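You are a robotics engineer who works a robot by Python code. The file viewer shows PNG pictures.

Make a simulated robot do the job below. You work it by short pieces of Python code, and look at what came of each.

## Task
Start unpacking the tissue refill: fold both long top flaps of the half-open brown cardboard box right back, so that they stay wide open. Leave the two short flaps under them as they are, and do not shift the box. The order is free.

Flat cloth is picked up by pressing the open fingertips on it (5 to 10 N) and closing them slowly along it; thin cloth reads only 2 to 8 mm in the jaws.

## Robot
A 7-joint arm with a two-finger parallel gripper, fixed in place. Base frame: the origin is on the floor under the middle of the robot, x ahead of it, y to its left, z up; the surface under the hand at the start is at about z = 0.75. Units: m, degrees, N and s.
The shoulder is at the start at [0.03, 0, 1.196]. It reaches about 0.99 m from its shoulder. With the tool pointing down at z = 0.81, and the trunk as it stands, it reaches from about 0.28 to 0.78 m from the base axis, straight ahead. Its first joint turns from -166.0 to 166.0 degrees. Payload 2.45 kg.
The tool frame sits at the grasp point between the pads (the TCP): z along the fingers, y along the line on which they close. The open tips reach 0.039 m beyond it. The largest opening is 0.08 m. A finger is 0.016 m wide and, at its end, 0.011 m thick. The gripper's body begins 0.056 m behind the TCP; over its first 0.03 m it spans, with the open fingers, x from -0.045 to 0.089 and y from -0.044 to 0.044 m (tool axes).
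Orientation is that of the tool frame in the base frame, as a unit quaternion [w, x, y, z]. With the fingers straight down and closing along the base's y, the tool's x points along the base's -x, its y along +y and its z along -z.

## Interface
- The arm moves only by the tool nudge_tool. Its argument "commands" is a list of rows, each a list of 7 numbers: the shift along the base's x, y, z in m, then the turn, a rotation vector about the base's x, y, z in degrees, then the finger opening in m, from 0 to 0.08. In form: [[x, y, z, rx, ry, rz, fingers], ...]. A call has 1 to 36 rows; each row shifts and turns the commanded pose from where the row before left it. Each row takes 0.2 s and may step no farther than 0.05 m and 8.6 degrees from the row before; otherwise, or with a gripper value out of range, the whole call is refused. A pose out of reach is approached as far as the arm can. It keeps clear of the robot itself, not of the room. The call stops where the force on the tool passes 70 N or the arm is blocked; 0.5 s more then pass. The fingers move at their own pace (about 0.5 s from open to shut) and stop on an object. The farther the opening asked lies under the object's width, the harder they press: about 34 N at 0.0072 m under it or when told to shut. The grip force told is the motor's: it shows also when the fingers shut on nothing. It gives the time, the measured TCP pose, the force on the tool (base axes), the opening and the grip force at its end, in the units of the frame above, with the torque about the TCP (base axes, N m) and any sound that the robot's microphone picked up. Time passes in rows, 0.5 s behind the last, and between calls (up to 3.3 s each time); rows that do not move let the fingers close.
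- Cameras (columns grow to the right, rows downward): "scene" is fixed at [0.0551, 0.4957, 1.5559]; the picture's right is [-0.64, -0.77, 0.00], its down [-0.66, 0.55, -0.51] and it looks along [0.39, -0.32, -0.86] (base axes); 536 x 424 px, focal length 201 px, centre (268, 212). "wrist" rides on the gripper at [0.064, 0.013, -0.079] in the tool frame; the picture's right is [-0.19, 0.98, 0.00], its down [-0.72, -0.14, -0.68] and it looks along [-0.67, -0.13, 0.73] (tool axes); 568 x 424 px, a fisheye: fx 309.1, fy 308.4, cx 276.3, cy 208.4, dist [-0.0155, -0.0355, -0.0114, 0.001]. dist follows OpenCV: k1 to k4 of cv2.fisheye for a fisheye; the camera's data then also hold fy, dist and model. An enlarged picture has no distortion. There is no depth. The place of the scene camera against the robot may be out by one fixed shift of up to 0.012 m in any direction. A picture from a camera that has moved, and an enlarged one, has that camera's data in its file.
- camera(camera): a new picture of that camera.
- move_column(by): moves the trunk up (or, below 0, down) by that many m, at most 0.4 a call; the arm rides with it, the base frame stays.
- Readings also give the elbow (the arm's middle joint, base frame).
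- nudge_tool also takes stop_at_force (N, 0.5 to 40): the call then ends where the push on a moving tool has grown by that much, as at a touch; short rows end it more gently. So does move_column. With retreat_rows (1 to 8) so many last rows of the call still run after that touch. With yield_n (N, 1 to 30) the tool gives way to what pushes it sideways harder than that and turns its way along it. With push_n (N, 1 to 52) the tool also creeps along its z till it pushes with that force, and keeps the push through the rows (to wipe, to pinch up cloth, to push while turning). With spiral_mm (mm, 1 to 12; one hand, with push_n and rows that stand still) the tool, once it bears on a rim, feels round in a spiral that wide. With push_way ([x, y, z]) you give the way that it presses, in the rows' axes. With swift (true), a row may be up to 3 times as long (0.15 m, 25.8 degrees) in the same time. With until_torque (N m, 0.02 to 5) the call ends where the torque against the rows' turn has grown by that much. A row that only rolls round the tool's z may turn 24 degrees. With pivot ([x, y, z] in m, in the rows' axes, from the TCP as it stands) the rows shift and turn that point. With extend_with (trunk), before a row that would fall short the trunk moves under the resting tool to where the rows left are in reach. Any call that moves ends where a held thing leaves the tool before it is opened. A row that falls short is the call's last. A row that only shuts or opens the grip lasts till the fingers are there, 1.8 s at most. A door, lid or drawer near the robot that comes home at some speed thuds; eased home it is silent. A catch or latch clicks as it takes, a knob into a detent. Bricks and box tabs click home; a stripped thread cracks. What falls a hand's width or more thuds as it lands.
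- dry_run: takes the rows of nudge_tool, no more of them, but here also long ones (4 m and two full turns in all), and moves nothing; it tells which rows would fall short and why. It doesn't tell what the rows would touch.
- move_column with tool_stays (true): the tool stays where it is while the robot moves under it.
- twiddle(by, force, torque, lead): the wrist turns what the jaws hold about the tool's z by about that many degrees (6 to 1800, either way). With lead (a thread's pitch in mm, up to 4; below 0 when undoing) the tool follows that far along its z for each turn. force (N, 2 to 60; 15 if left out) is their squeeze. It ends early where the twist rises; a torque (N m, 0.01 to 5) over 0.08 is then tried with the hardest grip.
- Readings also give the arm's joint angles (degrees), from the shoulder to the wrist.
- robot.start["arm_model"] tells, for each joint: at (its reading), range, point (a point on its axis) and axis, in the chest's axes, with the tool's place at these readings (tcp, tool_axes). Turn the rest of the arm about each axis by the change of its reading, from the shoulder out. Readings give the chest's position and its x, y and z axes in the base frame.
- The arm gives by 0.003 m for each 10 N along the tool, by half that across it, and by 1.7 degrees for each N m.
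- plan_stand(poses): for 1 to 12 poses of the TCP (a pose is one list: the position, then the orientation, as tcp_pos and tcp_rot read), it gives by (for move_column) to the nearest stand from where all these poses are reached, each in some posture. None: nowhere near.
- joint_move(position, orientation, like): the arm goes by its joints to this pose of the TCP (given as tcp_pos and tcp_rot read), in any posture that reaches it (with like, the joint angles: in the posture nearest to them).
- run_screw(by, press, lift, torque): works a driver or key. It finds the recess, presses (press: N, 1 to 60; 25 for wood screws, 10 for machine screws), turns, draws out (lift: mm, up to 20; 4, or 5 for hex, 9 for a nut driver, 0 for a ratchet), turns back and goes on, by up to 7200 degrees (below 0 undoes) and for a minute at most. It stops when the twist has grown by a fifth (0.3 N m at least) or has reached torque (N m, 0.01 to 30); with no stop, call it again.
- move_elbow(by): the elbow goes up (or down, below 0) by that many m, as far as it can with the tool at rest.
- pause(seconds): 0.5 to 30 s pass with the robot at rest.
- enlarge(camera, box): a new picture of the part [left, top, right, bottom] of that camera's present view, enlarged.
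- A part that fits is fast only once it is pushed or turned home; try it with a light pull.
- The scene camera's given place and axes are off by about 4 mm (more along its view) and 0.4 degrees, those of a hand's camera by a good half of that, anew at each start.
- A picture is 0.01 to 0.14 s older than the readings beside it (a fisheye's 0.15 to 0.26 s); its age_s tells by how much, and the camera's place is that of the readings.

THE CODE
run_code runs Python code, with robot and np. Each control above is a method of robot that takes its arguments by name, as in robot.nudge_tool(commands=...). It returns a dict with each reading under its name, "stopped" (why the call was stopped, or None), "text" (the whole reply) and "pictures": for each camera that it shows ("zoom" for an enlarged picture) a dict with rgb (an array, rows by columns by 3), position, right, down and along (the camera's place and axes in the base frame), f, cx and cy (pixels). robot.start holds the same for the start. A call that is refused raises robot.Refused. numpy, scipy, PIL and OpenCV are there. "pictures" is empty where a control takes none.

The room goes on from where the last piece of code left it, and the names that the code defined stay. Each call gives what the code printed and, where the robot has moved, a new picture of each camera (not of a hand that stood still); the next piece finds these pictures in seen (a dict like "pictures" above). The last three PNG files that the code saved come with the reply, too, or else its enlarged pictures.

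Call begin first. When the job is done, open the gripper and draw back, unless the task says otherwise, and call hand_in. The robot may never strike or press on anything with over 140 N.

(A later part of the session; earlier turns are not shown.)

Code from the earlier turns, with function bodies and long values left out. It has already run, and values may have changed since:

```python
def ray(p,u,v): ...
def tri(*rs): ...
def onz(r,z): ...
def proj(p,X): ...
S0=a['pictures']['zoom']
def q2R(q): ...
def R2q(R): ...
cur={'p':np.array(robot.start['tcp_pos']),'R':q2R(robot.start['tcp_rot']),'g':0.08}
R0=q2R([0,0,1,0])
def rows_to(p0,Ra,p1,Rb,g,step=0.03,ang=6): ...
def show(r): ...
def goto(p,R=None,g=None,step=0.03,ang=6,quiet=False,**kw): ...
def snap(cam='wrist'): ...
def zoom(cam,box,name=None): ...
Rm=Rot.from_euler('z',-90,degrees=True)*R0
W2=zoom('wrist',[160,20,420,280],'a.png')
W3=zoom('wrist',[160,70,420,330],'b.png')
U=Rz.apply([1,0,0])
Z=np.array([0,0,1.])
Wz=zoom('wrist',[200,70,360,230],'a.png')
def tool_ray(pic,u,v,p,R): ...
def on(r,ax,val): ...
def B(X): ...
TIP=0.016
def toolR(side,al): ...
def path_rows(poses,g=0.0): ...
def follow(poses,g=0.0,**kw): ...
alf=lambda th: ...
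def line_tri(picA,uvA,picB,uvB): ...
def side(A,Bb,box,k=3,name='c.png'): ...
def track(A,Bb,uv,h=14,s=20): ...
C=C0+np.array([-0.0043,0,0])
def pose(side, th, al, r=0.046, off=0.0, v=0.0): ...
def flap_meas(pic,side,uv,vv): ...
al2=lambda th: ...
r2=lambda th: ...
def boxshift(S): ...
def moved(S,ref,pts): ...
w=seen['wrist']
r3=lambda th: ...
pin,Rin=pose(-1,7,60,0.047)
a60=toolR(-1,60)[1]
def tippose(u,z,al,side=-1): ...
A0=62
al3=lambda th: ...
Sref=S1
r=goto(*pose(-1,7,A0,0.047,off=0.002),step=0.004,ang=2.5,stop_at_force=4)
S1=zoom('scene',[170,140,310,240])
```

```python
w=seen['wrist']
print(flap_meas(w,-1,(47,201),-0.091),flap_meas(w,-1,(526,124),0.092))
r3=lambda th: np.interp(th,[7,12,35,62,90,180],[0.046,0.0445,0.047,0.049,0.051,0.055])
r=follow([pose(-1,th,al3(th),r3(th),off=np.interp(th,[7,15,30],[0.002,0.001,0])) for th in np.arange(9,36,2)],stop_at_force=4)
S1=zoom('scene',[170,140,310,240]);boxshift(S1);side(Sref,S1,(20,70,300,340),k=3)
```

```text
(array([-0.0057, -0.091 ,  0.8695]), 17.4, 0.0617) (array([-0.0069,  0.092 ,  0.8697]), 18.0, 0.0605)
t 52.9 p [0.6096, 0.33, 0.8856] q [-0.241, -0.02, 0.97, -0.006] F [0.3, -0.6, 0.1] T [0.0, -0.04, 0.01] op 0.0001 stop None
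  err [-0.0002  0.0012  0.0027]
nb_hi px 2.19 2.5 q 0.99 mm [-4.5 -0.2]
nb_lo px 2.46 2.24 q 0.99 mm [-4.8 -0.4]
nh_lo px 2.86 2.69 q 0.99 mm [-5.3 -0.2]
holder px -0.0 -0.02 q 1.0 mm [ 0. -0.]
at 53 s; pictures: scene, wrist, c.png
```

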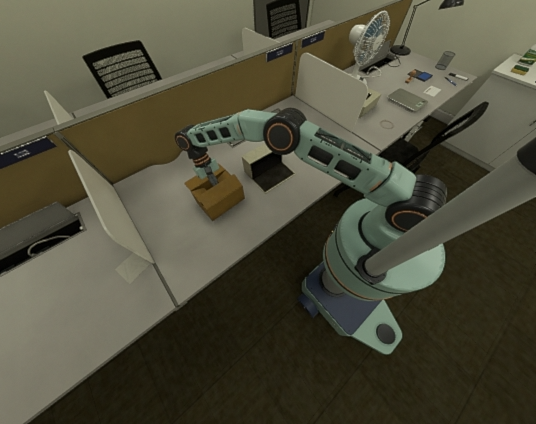

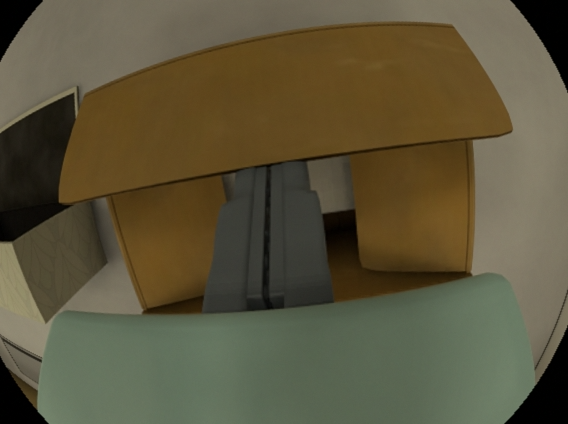

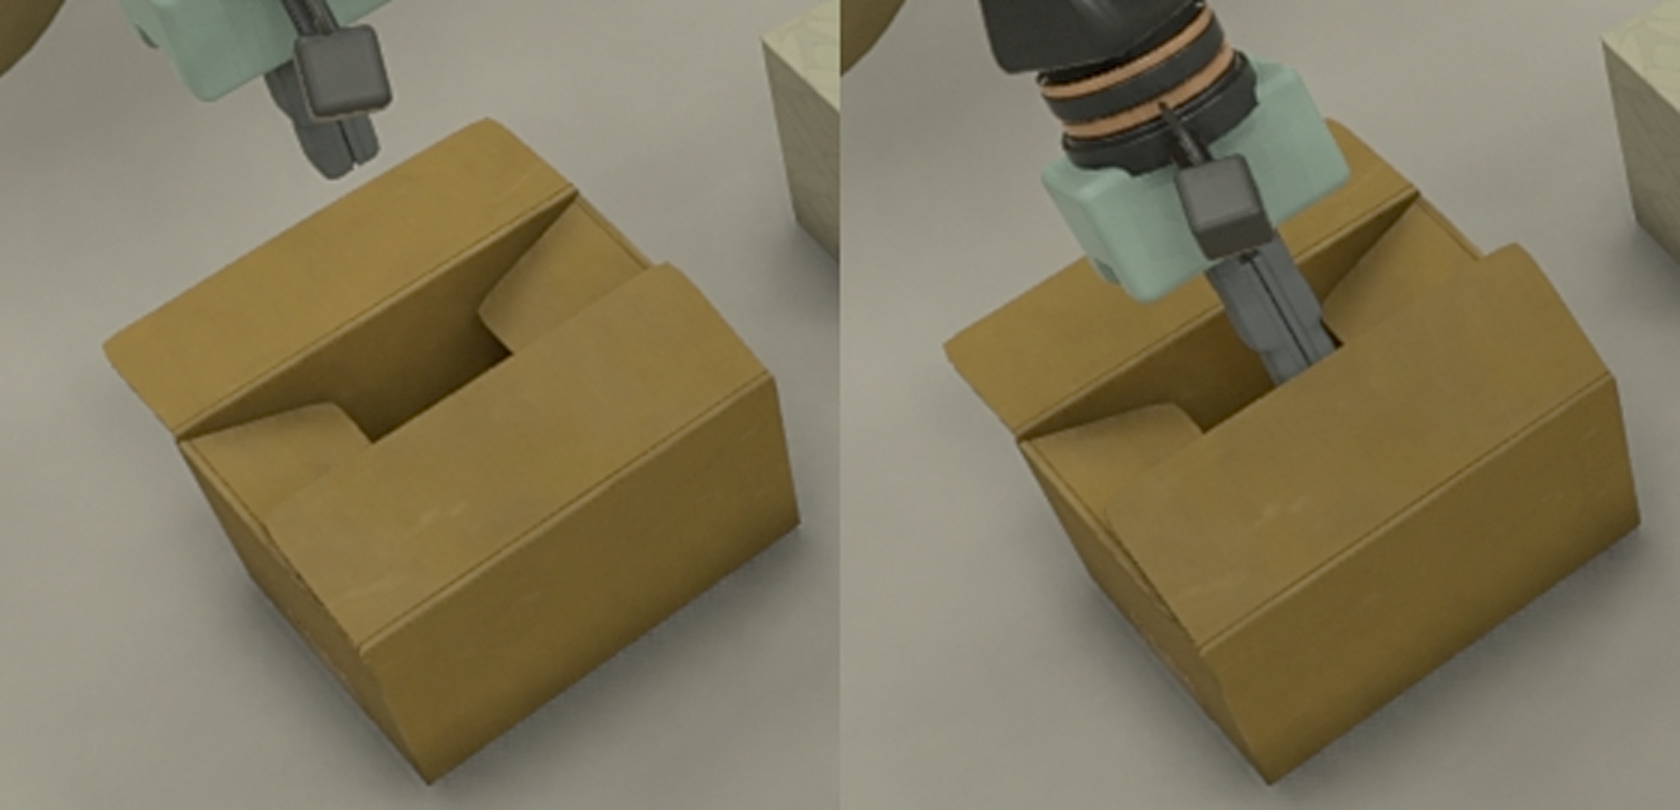

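```python
w=seen['wrist']
print(flap_meas(w,-1,(61,203),-0.091),flap_meas(w,-1,(512,130),0.092))
e0=np.array(r['tcp_pos'])-cur['p'];cur['p']=np.array(r['tcp_pos'])
ps=[]
for th in np.arange(38,93,3):
    p_,R_=pose(-1,th,al3(th),r3(th));ps.append((p_+e0*np.interp(th,[45,90],[1,0]),R_))
r=follow(ps)
S1=zoom('scene',[170,140,310,240]);boxshift(S1);side(Sref,S1,(20,70,320,340),k=3)
```

```text
(array([-0.017 , -0.091 ,  0.8902]), 39.5, 0.0616) (array([-0.0185,  0.092 ,  0.8877]), 38.6, 0.0588)
t 57.1 p [0.5628, 0.3271, 0.914] q [-0.182, -0.019, 0.983, -0.005] F [0.3, 0.7, 0.0] T [-0.01, 0.0, 0.0] op 0.0001 stop None
  err [ 0.0002 -0.0001 -0.0002]
nb_hi px 2.19 2.49 q 0.99 mm [-4.5 -0.2]
nb_lo px 2.48 2.24 q 0.99 mm [-4.8 -0.4]
nh_lo px 3.28 3.7 q 0.85 mm [-6.8  0.3]
holder px -0.01 -0.01 q 1.0 mm [ 0. -0.]
at 57 s; pictures: scene, wrist, c.png
```

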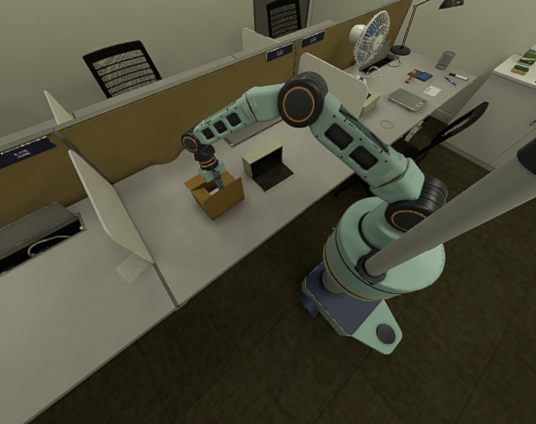

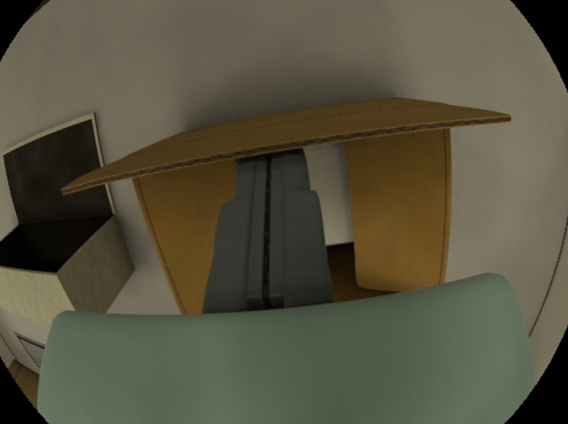

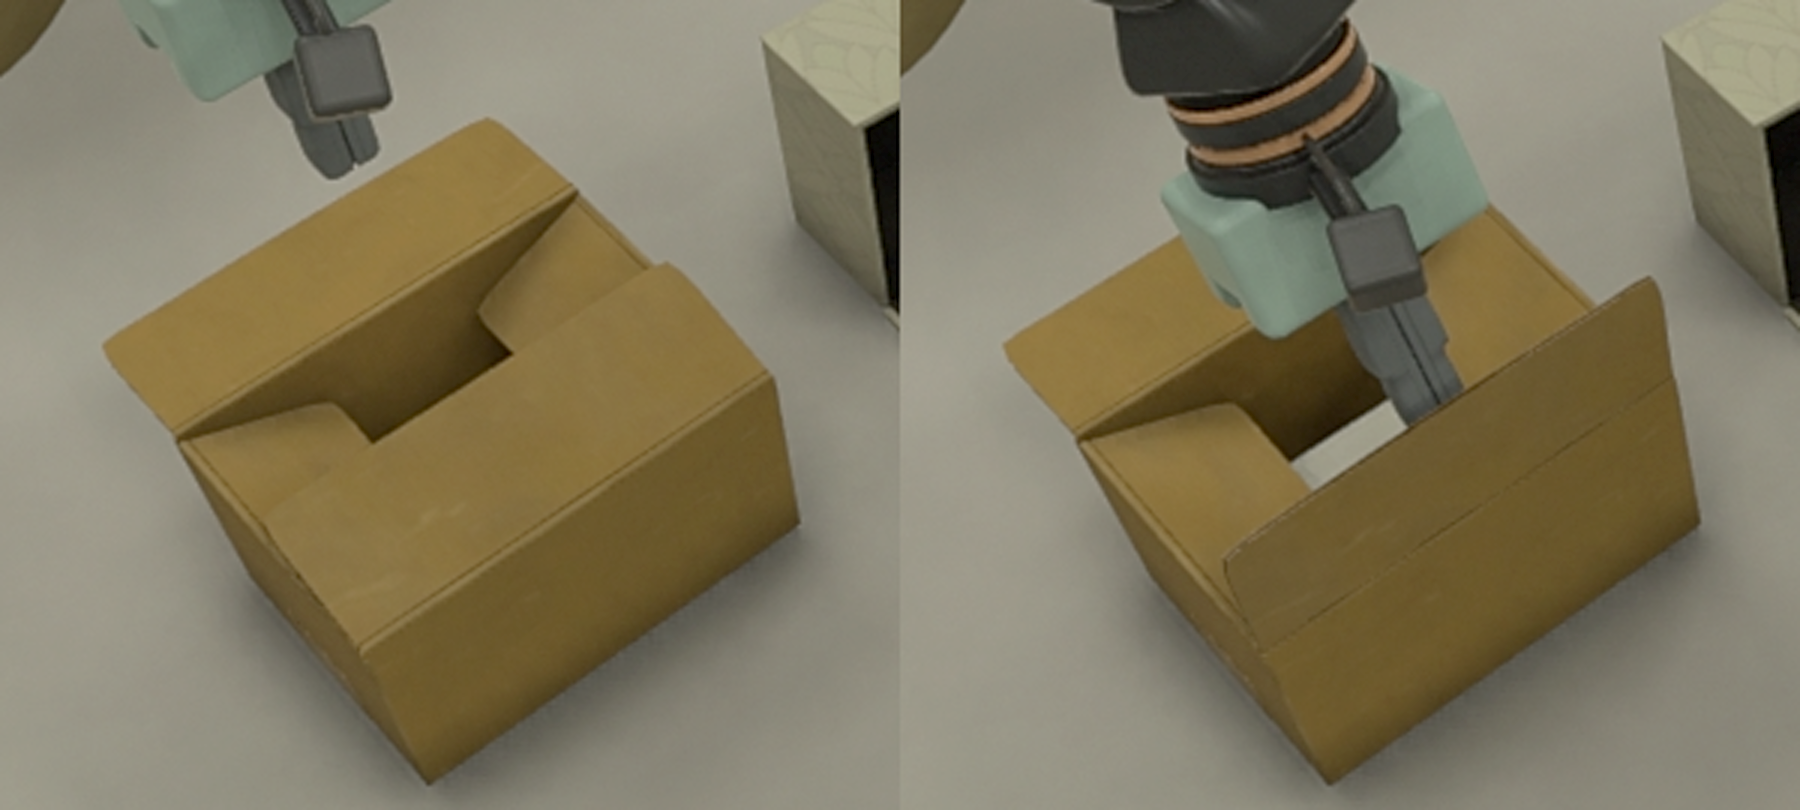

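```python
w=seen['wrist']
print(flap_meas(w,-1,(63,191),-0.091),flap_meas(w,-1,(510,118),0.092))
r=follow([pose(-1,th,al3(th),r3(th)) for th in np.arange(96,133,4)])
S1=zoom('scene',[170,140,310,240]);boxshift(S1)
m=moved(S1,Sref,[(164,330),(80,216)]);print(m)
if m[0]<1.0:
    r=follow([pose(-1,th,al3(th),r3(th)) for th in np.arange(135,166,3)],stop_at_force=4)
    S1=zoom('scene',[170,140,310,240]);print(moved(S1,Sref,[(164,330),(80,216)]))
side(Sref,S1,(20,70,340,360),k=3)
```

```text
(array([-0.0679, -0.091 ,  0.914 ]), 93.1, 0.0631) (array([-0.0692,  0.092 ,  0.912 ]), 94.4, 0.0612)
t 59.5 p [0.5266, 0.3252, 0.9048] q [-0.1, -0.016, 0.995, -0.003] F [-0.1, -0.2, -0.4] T [-0.04, 0.02, 0.02] op 0.0001 stop None
  err [-0.     -0.0007 -0.0003]
nb_hi px 2.17 2.48 q 0.99 mm [-4.5 -0.2]
nb_lo px 2.48 2.27 q 0.99 mm [-4.8 -0.4]
nh_lo px 6.02 20 q 0.84 mm [-27.5  11.6]
holder px -0.01 -0.02 q 1.0 mm [ 0. -0.]
[0.22, 0.2]
t 62.2 p [0.5079, 0.3246, 0.8811] q [-0.033, -0.016, 0.999, -0.005] F [-0.1, 0.1, -0.2] T [0.01, 0.0, 0.01] op 0.0001 stop None
  err [ 0.0009 -0.0006 -0.0004]
[0.25, 0.19]
at 62 s; pictures: scene, wrist, c.png
```

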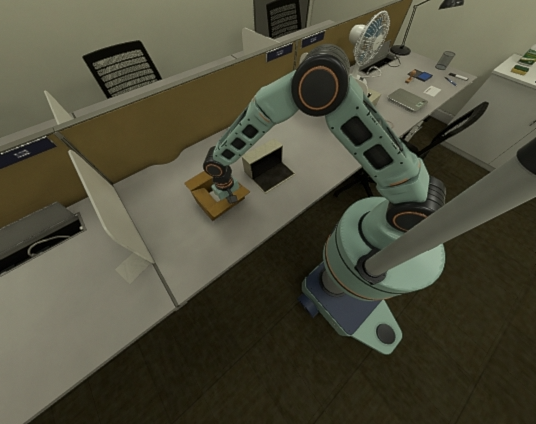

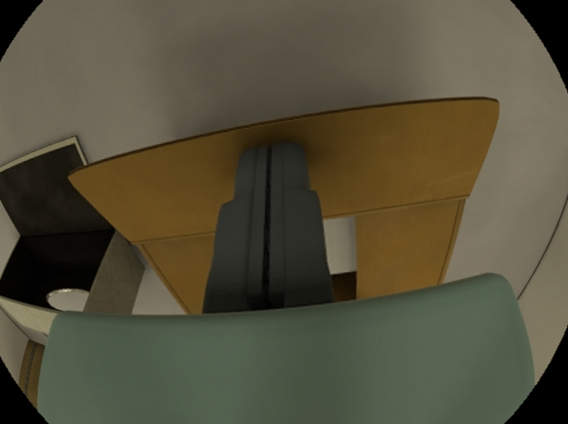

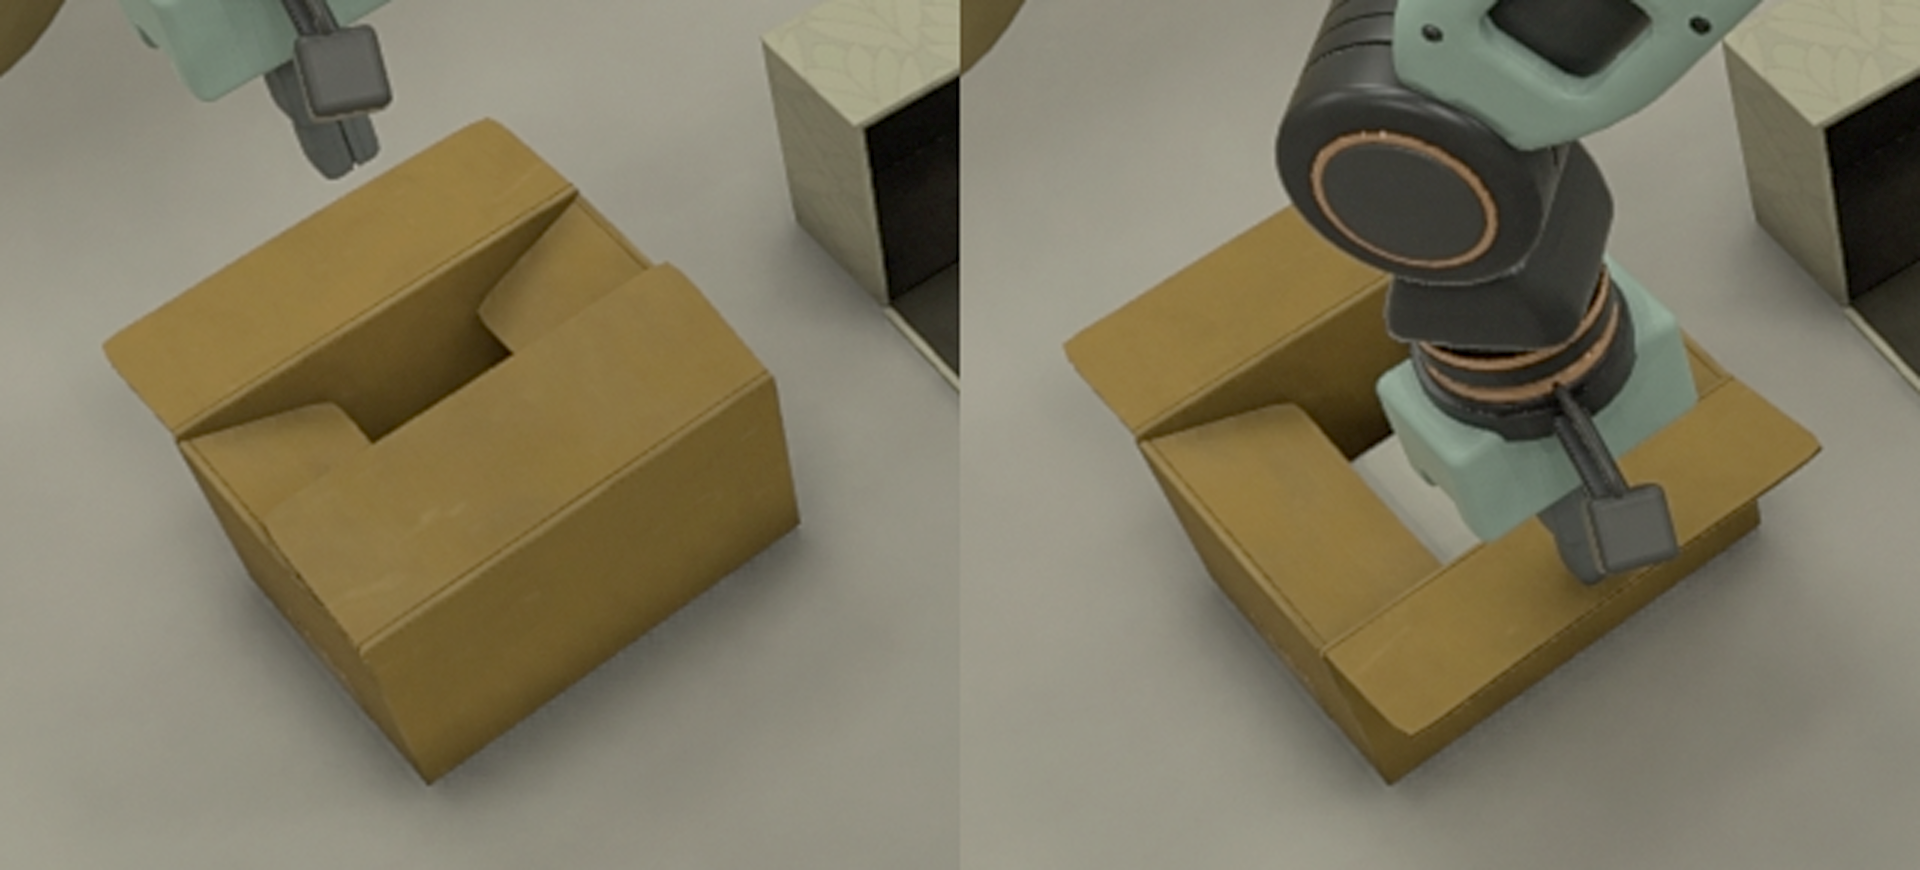

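```python
w=seen['wrist']
print(flap_meas(w,-1,(69,177),-0.091),flap_meas(w,-1,(498,100),0.092))
Sr2=S1
for th in (169,173,177,180,182.5):
    r=follow([pose(-1,t,al3(t),r3(t)) for t in (th-1.5,th)],stop_at_force=3)
    S1=zoom('scene',[170,140,310,240]);m=moved(S1,Sr2,[(80,216),(57,186)]);print(th,m)
    if max(m)>0.5 or r['stopped'] or r['wrist_force'][2]>2: break
side(Sref,S1,(20,70,340,360),k=3)
```

```text
(array([-0.1252, -0.091 ,  0.8705]), 162.2, 0.0638) (array([-0.1252,  0.092 ,  0.8645]), 167.5, 0.0622)
t 63.0 p [0.5055, 0.3245, 0.8787] q [-0.022, -0.016, 1.0, -0.004] F [0.4, 0.5, 0.1] T [-0.01, -0.01, -0.02] op 0.0001 stop None
  err [-0.0002 -0.0007  0.0007]
169 [0.0, 0.01]
t 63.9 p [0.5044, 0.3241, 0.8752] q [-0.015, -0.017, 1.0, -0.003] F [0.8, -1.0, 0.7] T [-0.01, -0.01, 0.02] op 0.0001 stop None
  err [-0.0002 -0.0011  0.0008]
173 [0.0, 0.01]
t 65.0 p [0.5041, 0.3238, 0.8697] q [-0.005, -0.016, 1.0, -0.003] F [-0.1, 0.4, -0.2] T [-0.01, 0.01, -0.01] op 0.0001 stop None
  err [ 0.0004 -0.0013 -0.0011]
177 [0.01, 0.01]
t 65.7 p [0.5039, 0.3254, 0.8685] q [0.001, -0.015, 1.0, -0.002] F [0.0, -0.2, 0.2] T [0.0, 0.03, -0.01] op 0.0001 stop None
  err [0.0006 0.0003 0.0005]
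180 [0.01, 0.01]
t 66.4 p [0.504, 0.3241, 0.8655] q [0.001, -0.015, 1.0, -0.003] F [0.4, 0.7, 0.6] T [-0.03, 0.02, 0.01] op 0.0001 stop None
  err [ 0.0007 -0.001  -0.0001]
182.5 [0.0, 0.0]
at 66 s; pictures: scene, wrist, c.png
```

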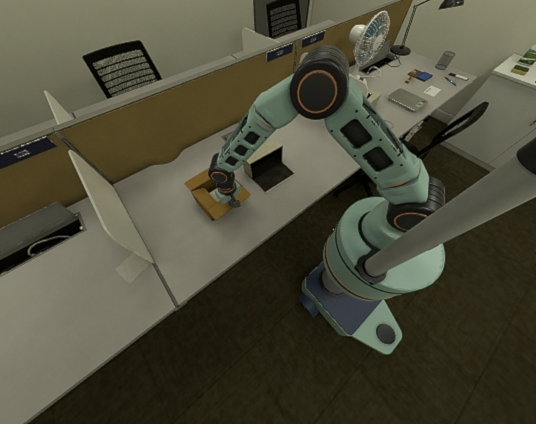

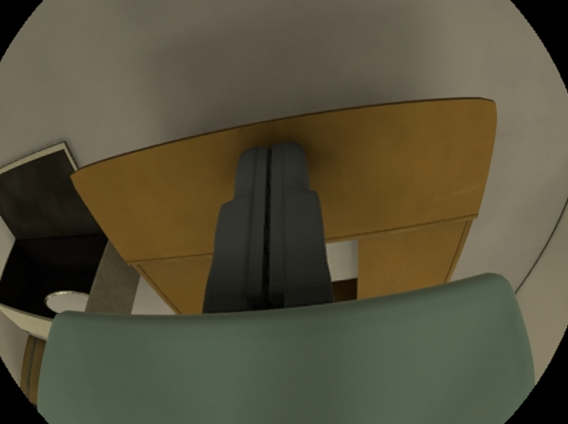

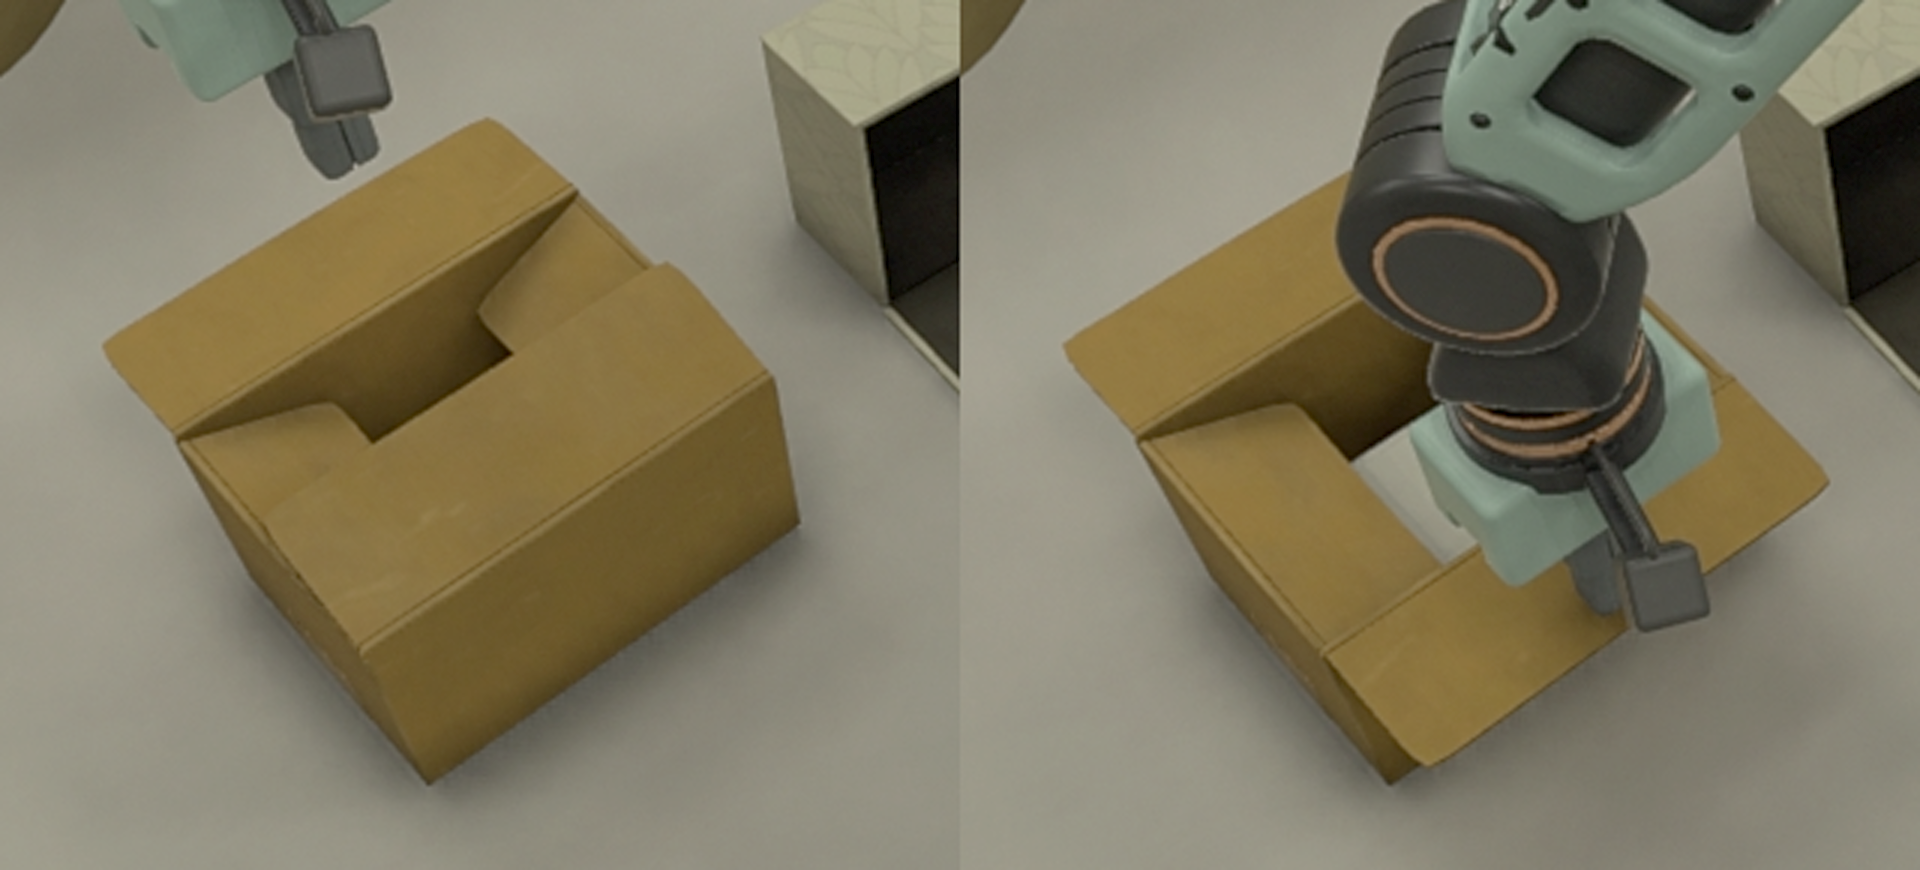

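```python
w=seen['wrist']
print(flap_meas(w,-1,(72,178),-0.091),flap_meas(w,-1,(494,100),0.092))
r=goto(cur['p']+np.array([0,0,0.015]),step=0.004)
r=goto([0.52,0.325,1.02],step=0.025)
r=goto([0.615,0.42,1.02],Rm,g=0.08)
r=robot.pause(seconds=10)
W2b=zoom('wrist',[160,20,420,280])
W2bf=snap()
side(W2,W2b,(0,0,568,568),k=1.4,name='a.png')
r=goto([0.615,0.50,0.98],Rm)
W3b=zoom('wrist',[160,70,420,330]);W3bf=snap()
side(W3,W3b,(0,0,568,568),k=1.4,name='b.png')
S1=zoom('scene',[170,140,310,240]);side(S0,S1,(20,70,340,360),k=2.5)
```

```text
(array([-0.1269, -0.091 ,  0.8514]), 179.6, 0.0624) (array([-0.1262,  0.092 ,  0.8429]), 187.5, 0.0622)
t 67.6 p [0.5037, 0.3241, 0.8805] q [0.001, -0.015, 1.0, -0.003] F [-0.1, -1.0, -0.6] T [-0.02, -0.02, 0.01] op 0.0001 stop None
t 69.3 p [0.5196, 0.3234, 1.0195] q [0.001, -0.014, 1.0, -0.003] F [-0.7, -0.1, 0.1] T [-0.01, 0.01, -0.05] op 0.0001 stop None
t 73.1 p [0.614, 0.4187, 1.0203] q [-0.003, 0.708, 0.706, -0.004] F [0.4, 0.2, 0.2] T [0.0, 0.01, 0.01] op 0.0796 stop None
t 84.2 p [0.6123, 0.4977, 0.9796] q [-0.003, 0.707, 0.707, -0.003] F [0.8, 0.4, 0.7] T [-0.03, 0.02, 0.0] op 0.0796 stop None
at 84 s; pictures: scene, wrist, a.png, b.png, c.png
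```

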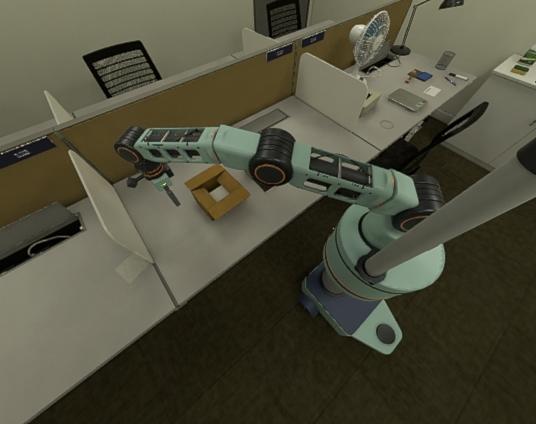

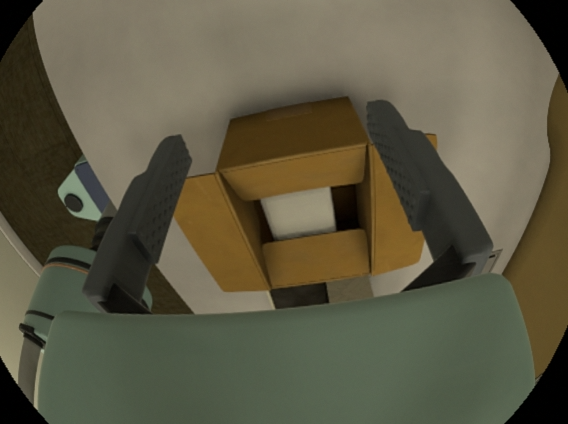

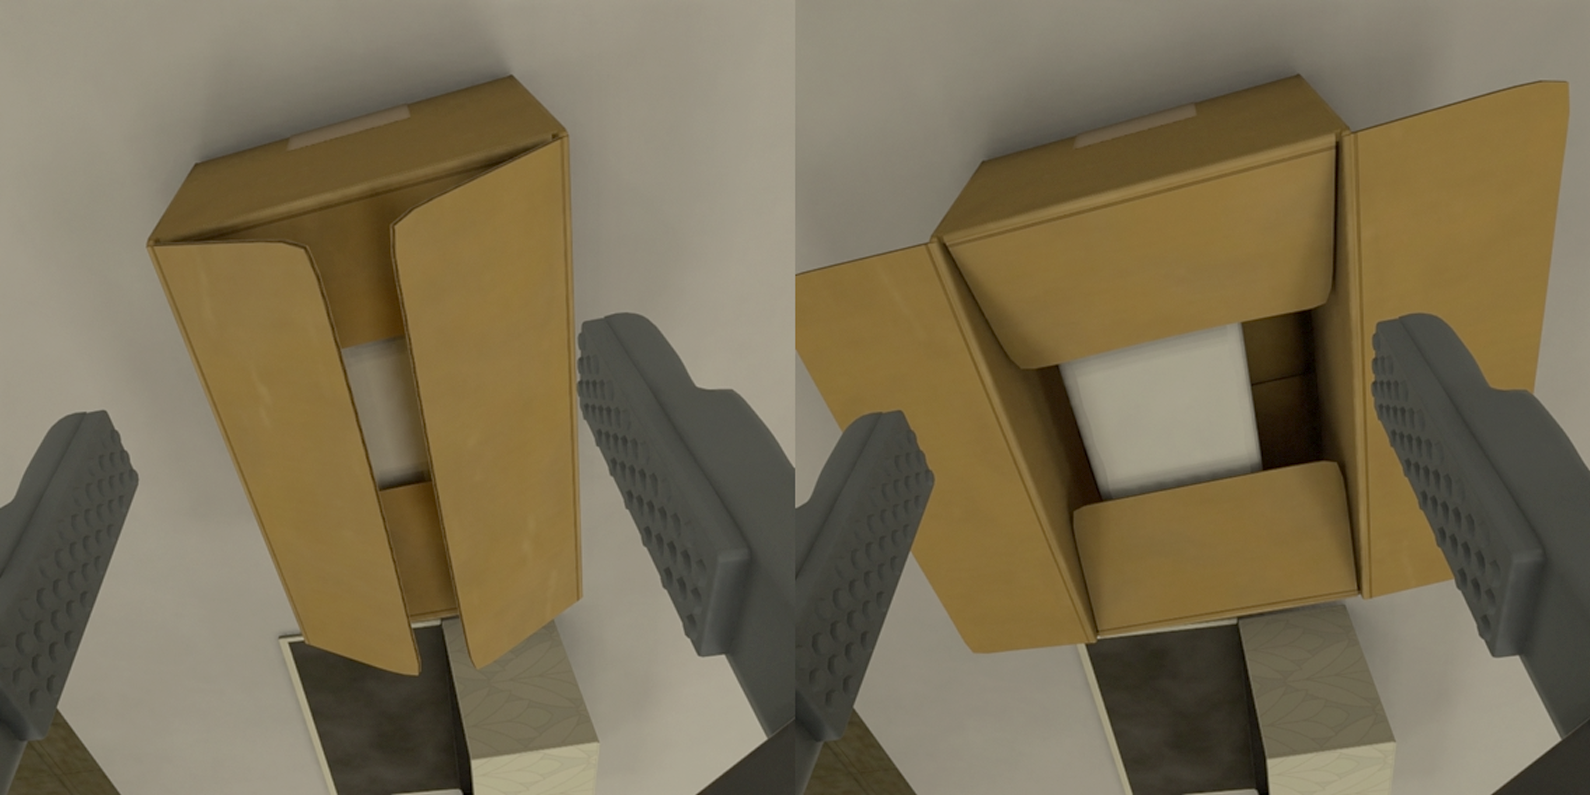

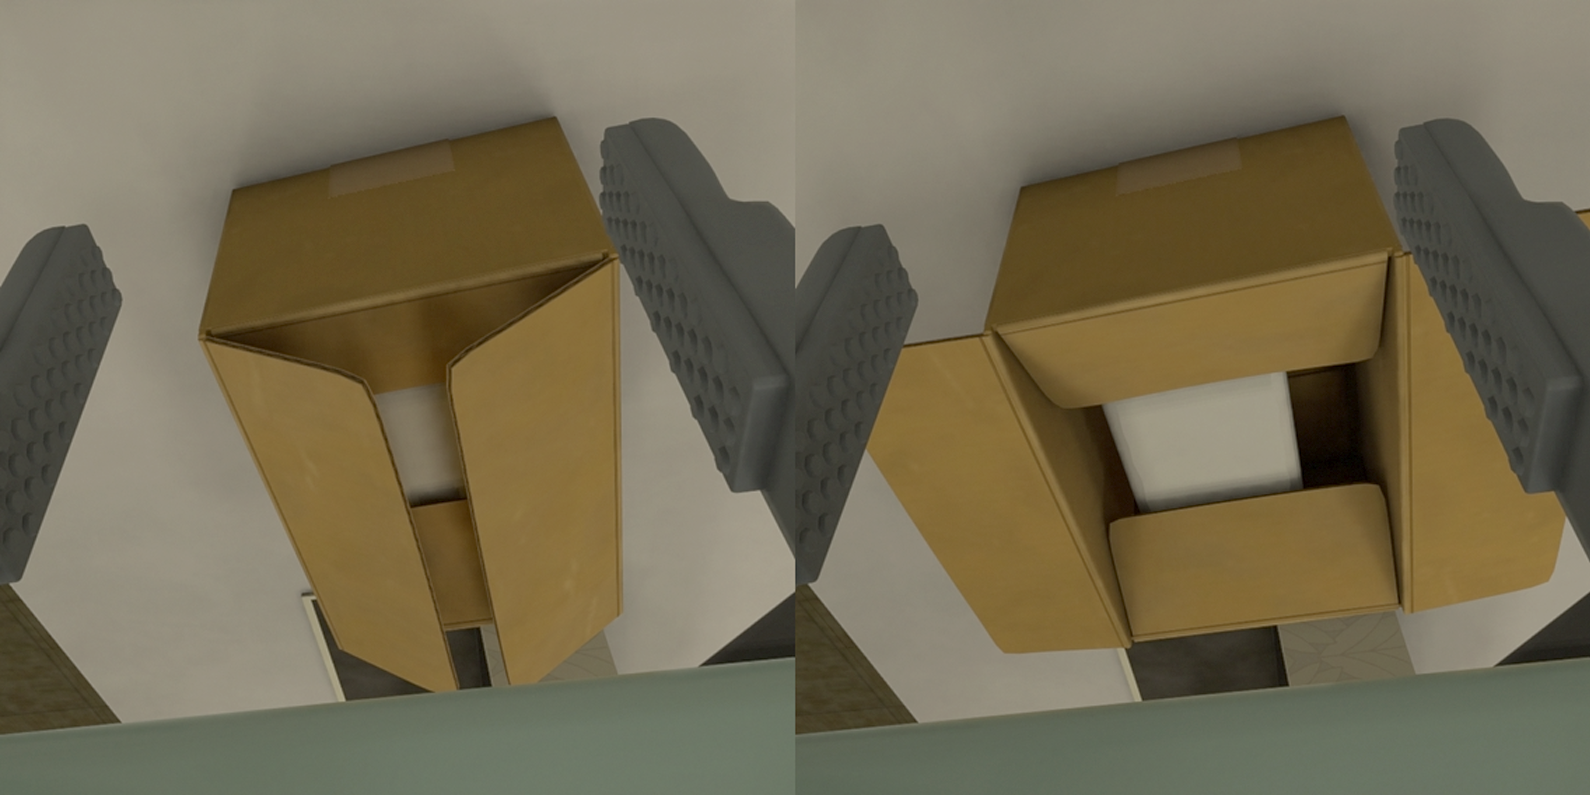

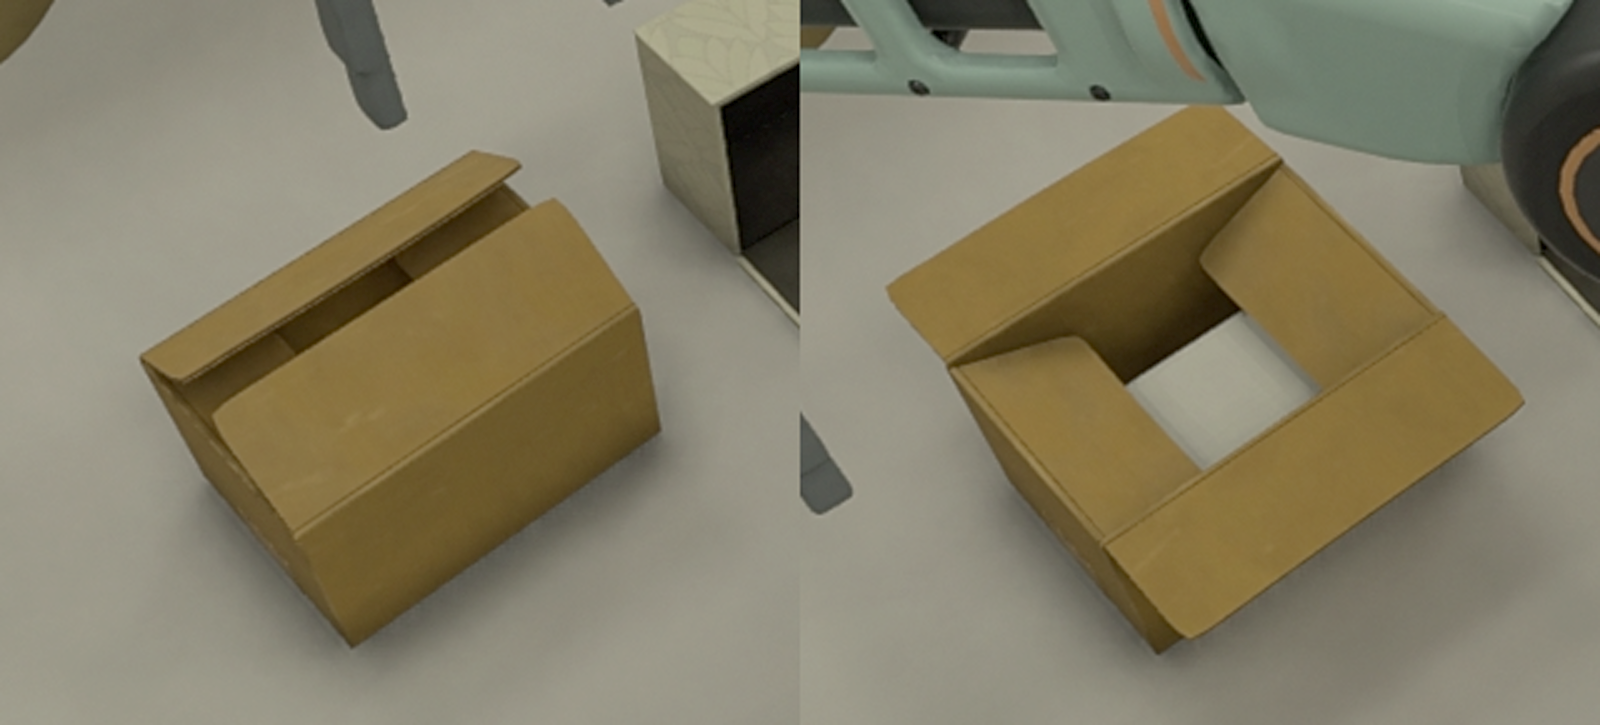

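```python
Sprev=S1
r=goto([0.59,0.45,1.08],Rm)
r=goto([0.50,0.29,1.12],R0)
r=robot.pause(seconds=5);show(r)
S1=zoom('scene',[170,140,310,240]);side(S0,S1,(20,70,400,360),k=2.2)
print('flap corners px change',moved(S1,Sprev,[(57,186),(309,231),(175,324)]))
du,dv,q=track(S0,S1,(365,225));print('holder',du,dv)
Wl=zoom('wrist',[190,0,450,230],'a.png')
```

```text
t 85.5 p [0.5891, 0.4485, 1.0781] q [-0.003, 0.707, 0.707, -0.003] F [0.0, -0.2, -0.8] T [0.02, 0.05, 0.01] op 0.0796 stop None
t 89.1 p [0.4995, 0.2873, 1.1208] q [0.002, 0.002, 1.0, -0.003] F [-0.5, 0.0, 0.2] T [0.01, -0.01, 0.01] op 0.0796 stop None
t 94.1 p [0.4989, 0.2882, 1.1199] q [0.002, 0.003, 1.0, -0.002] F [0.4, 0.6, 0.0] T [-0.01, 0.02, 0.02] op 0.0796 stop None
flap corners px change [0.03, 0.03, 0.03]
holder -0.005773065611720085 -0.01923864707350731
at 94 s; pictures: scene, wrist, c.png, a.png
```

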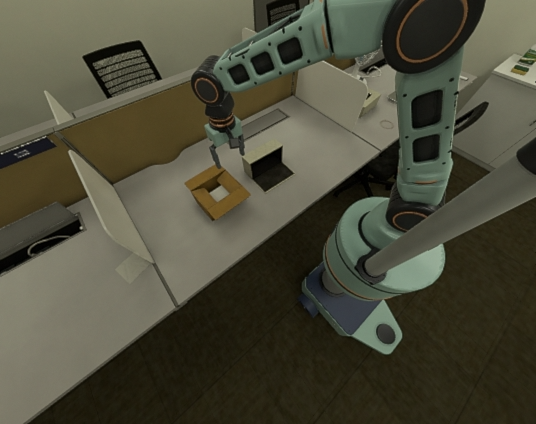

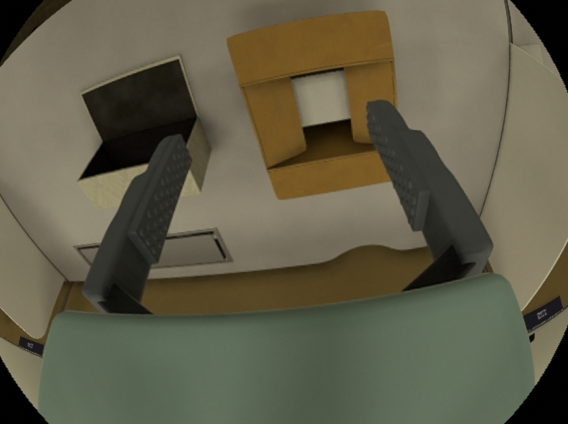

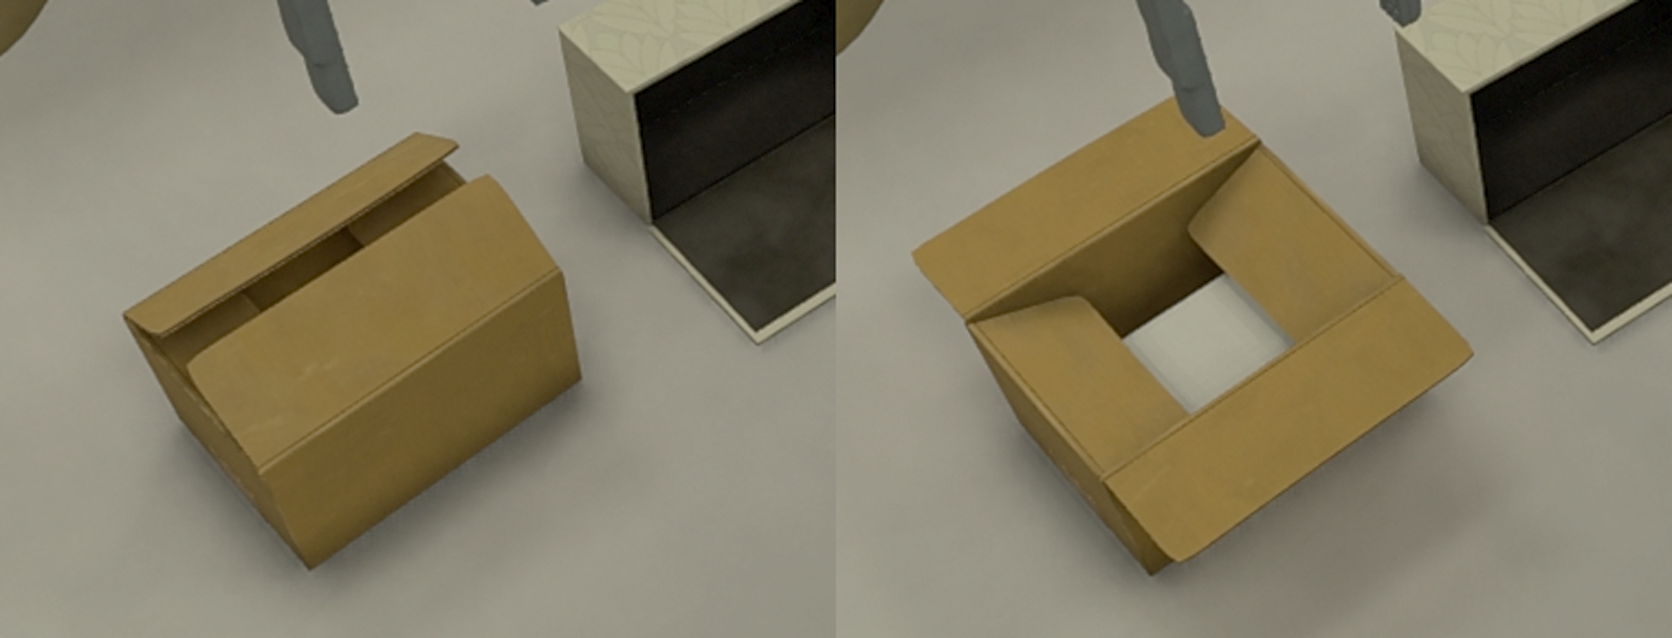

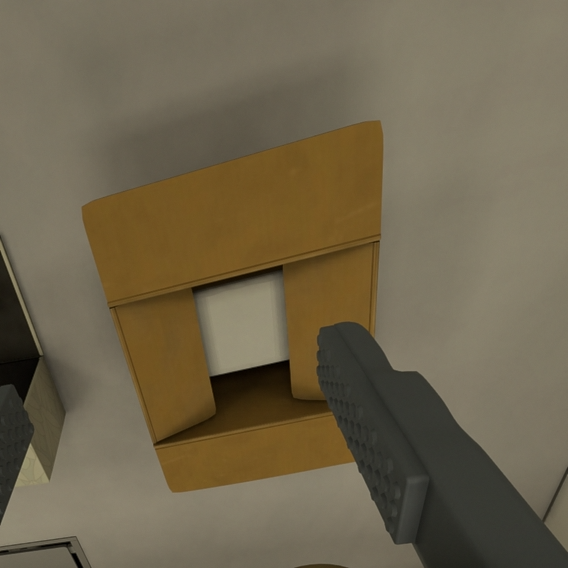

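Request:
hand_in()

```text
Handed in.
```

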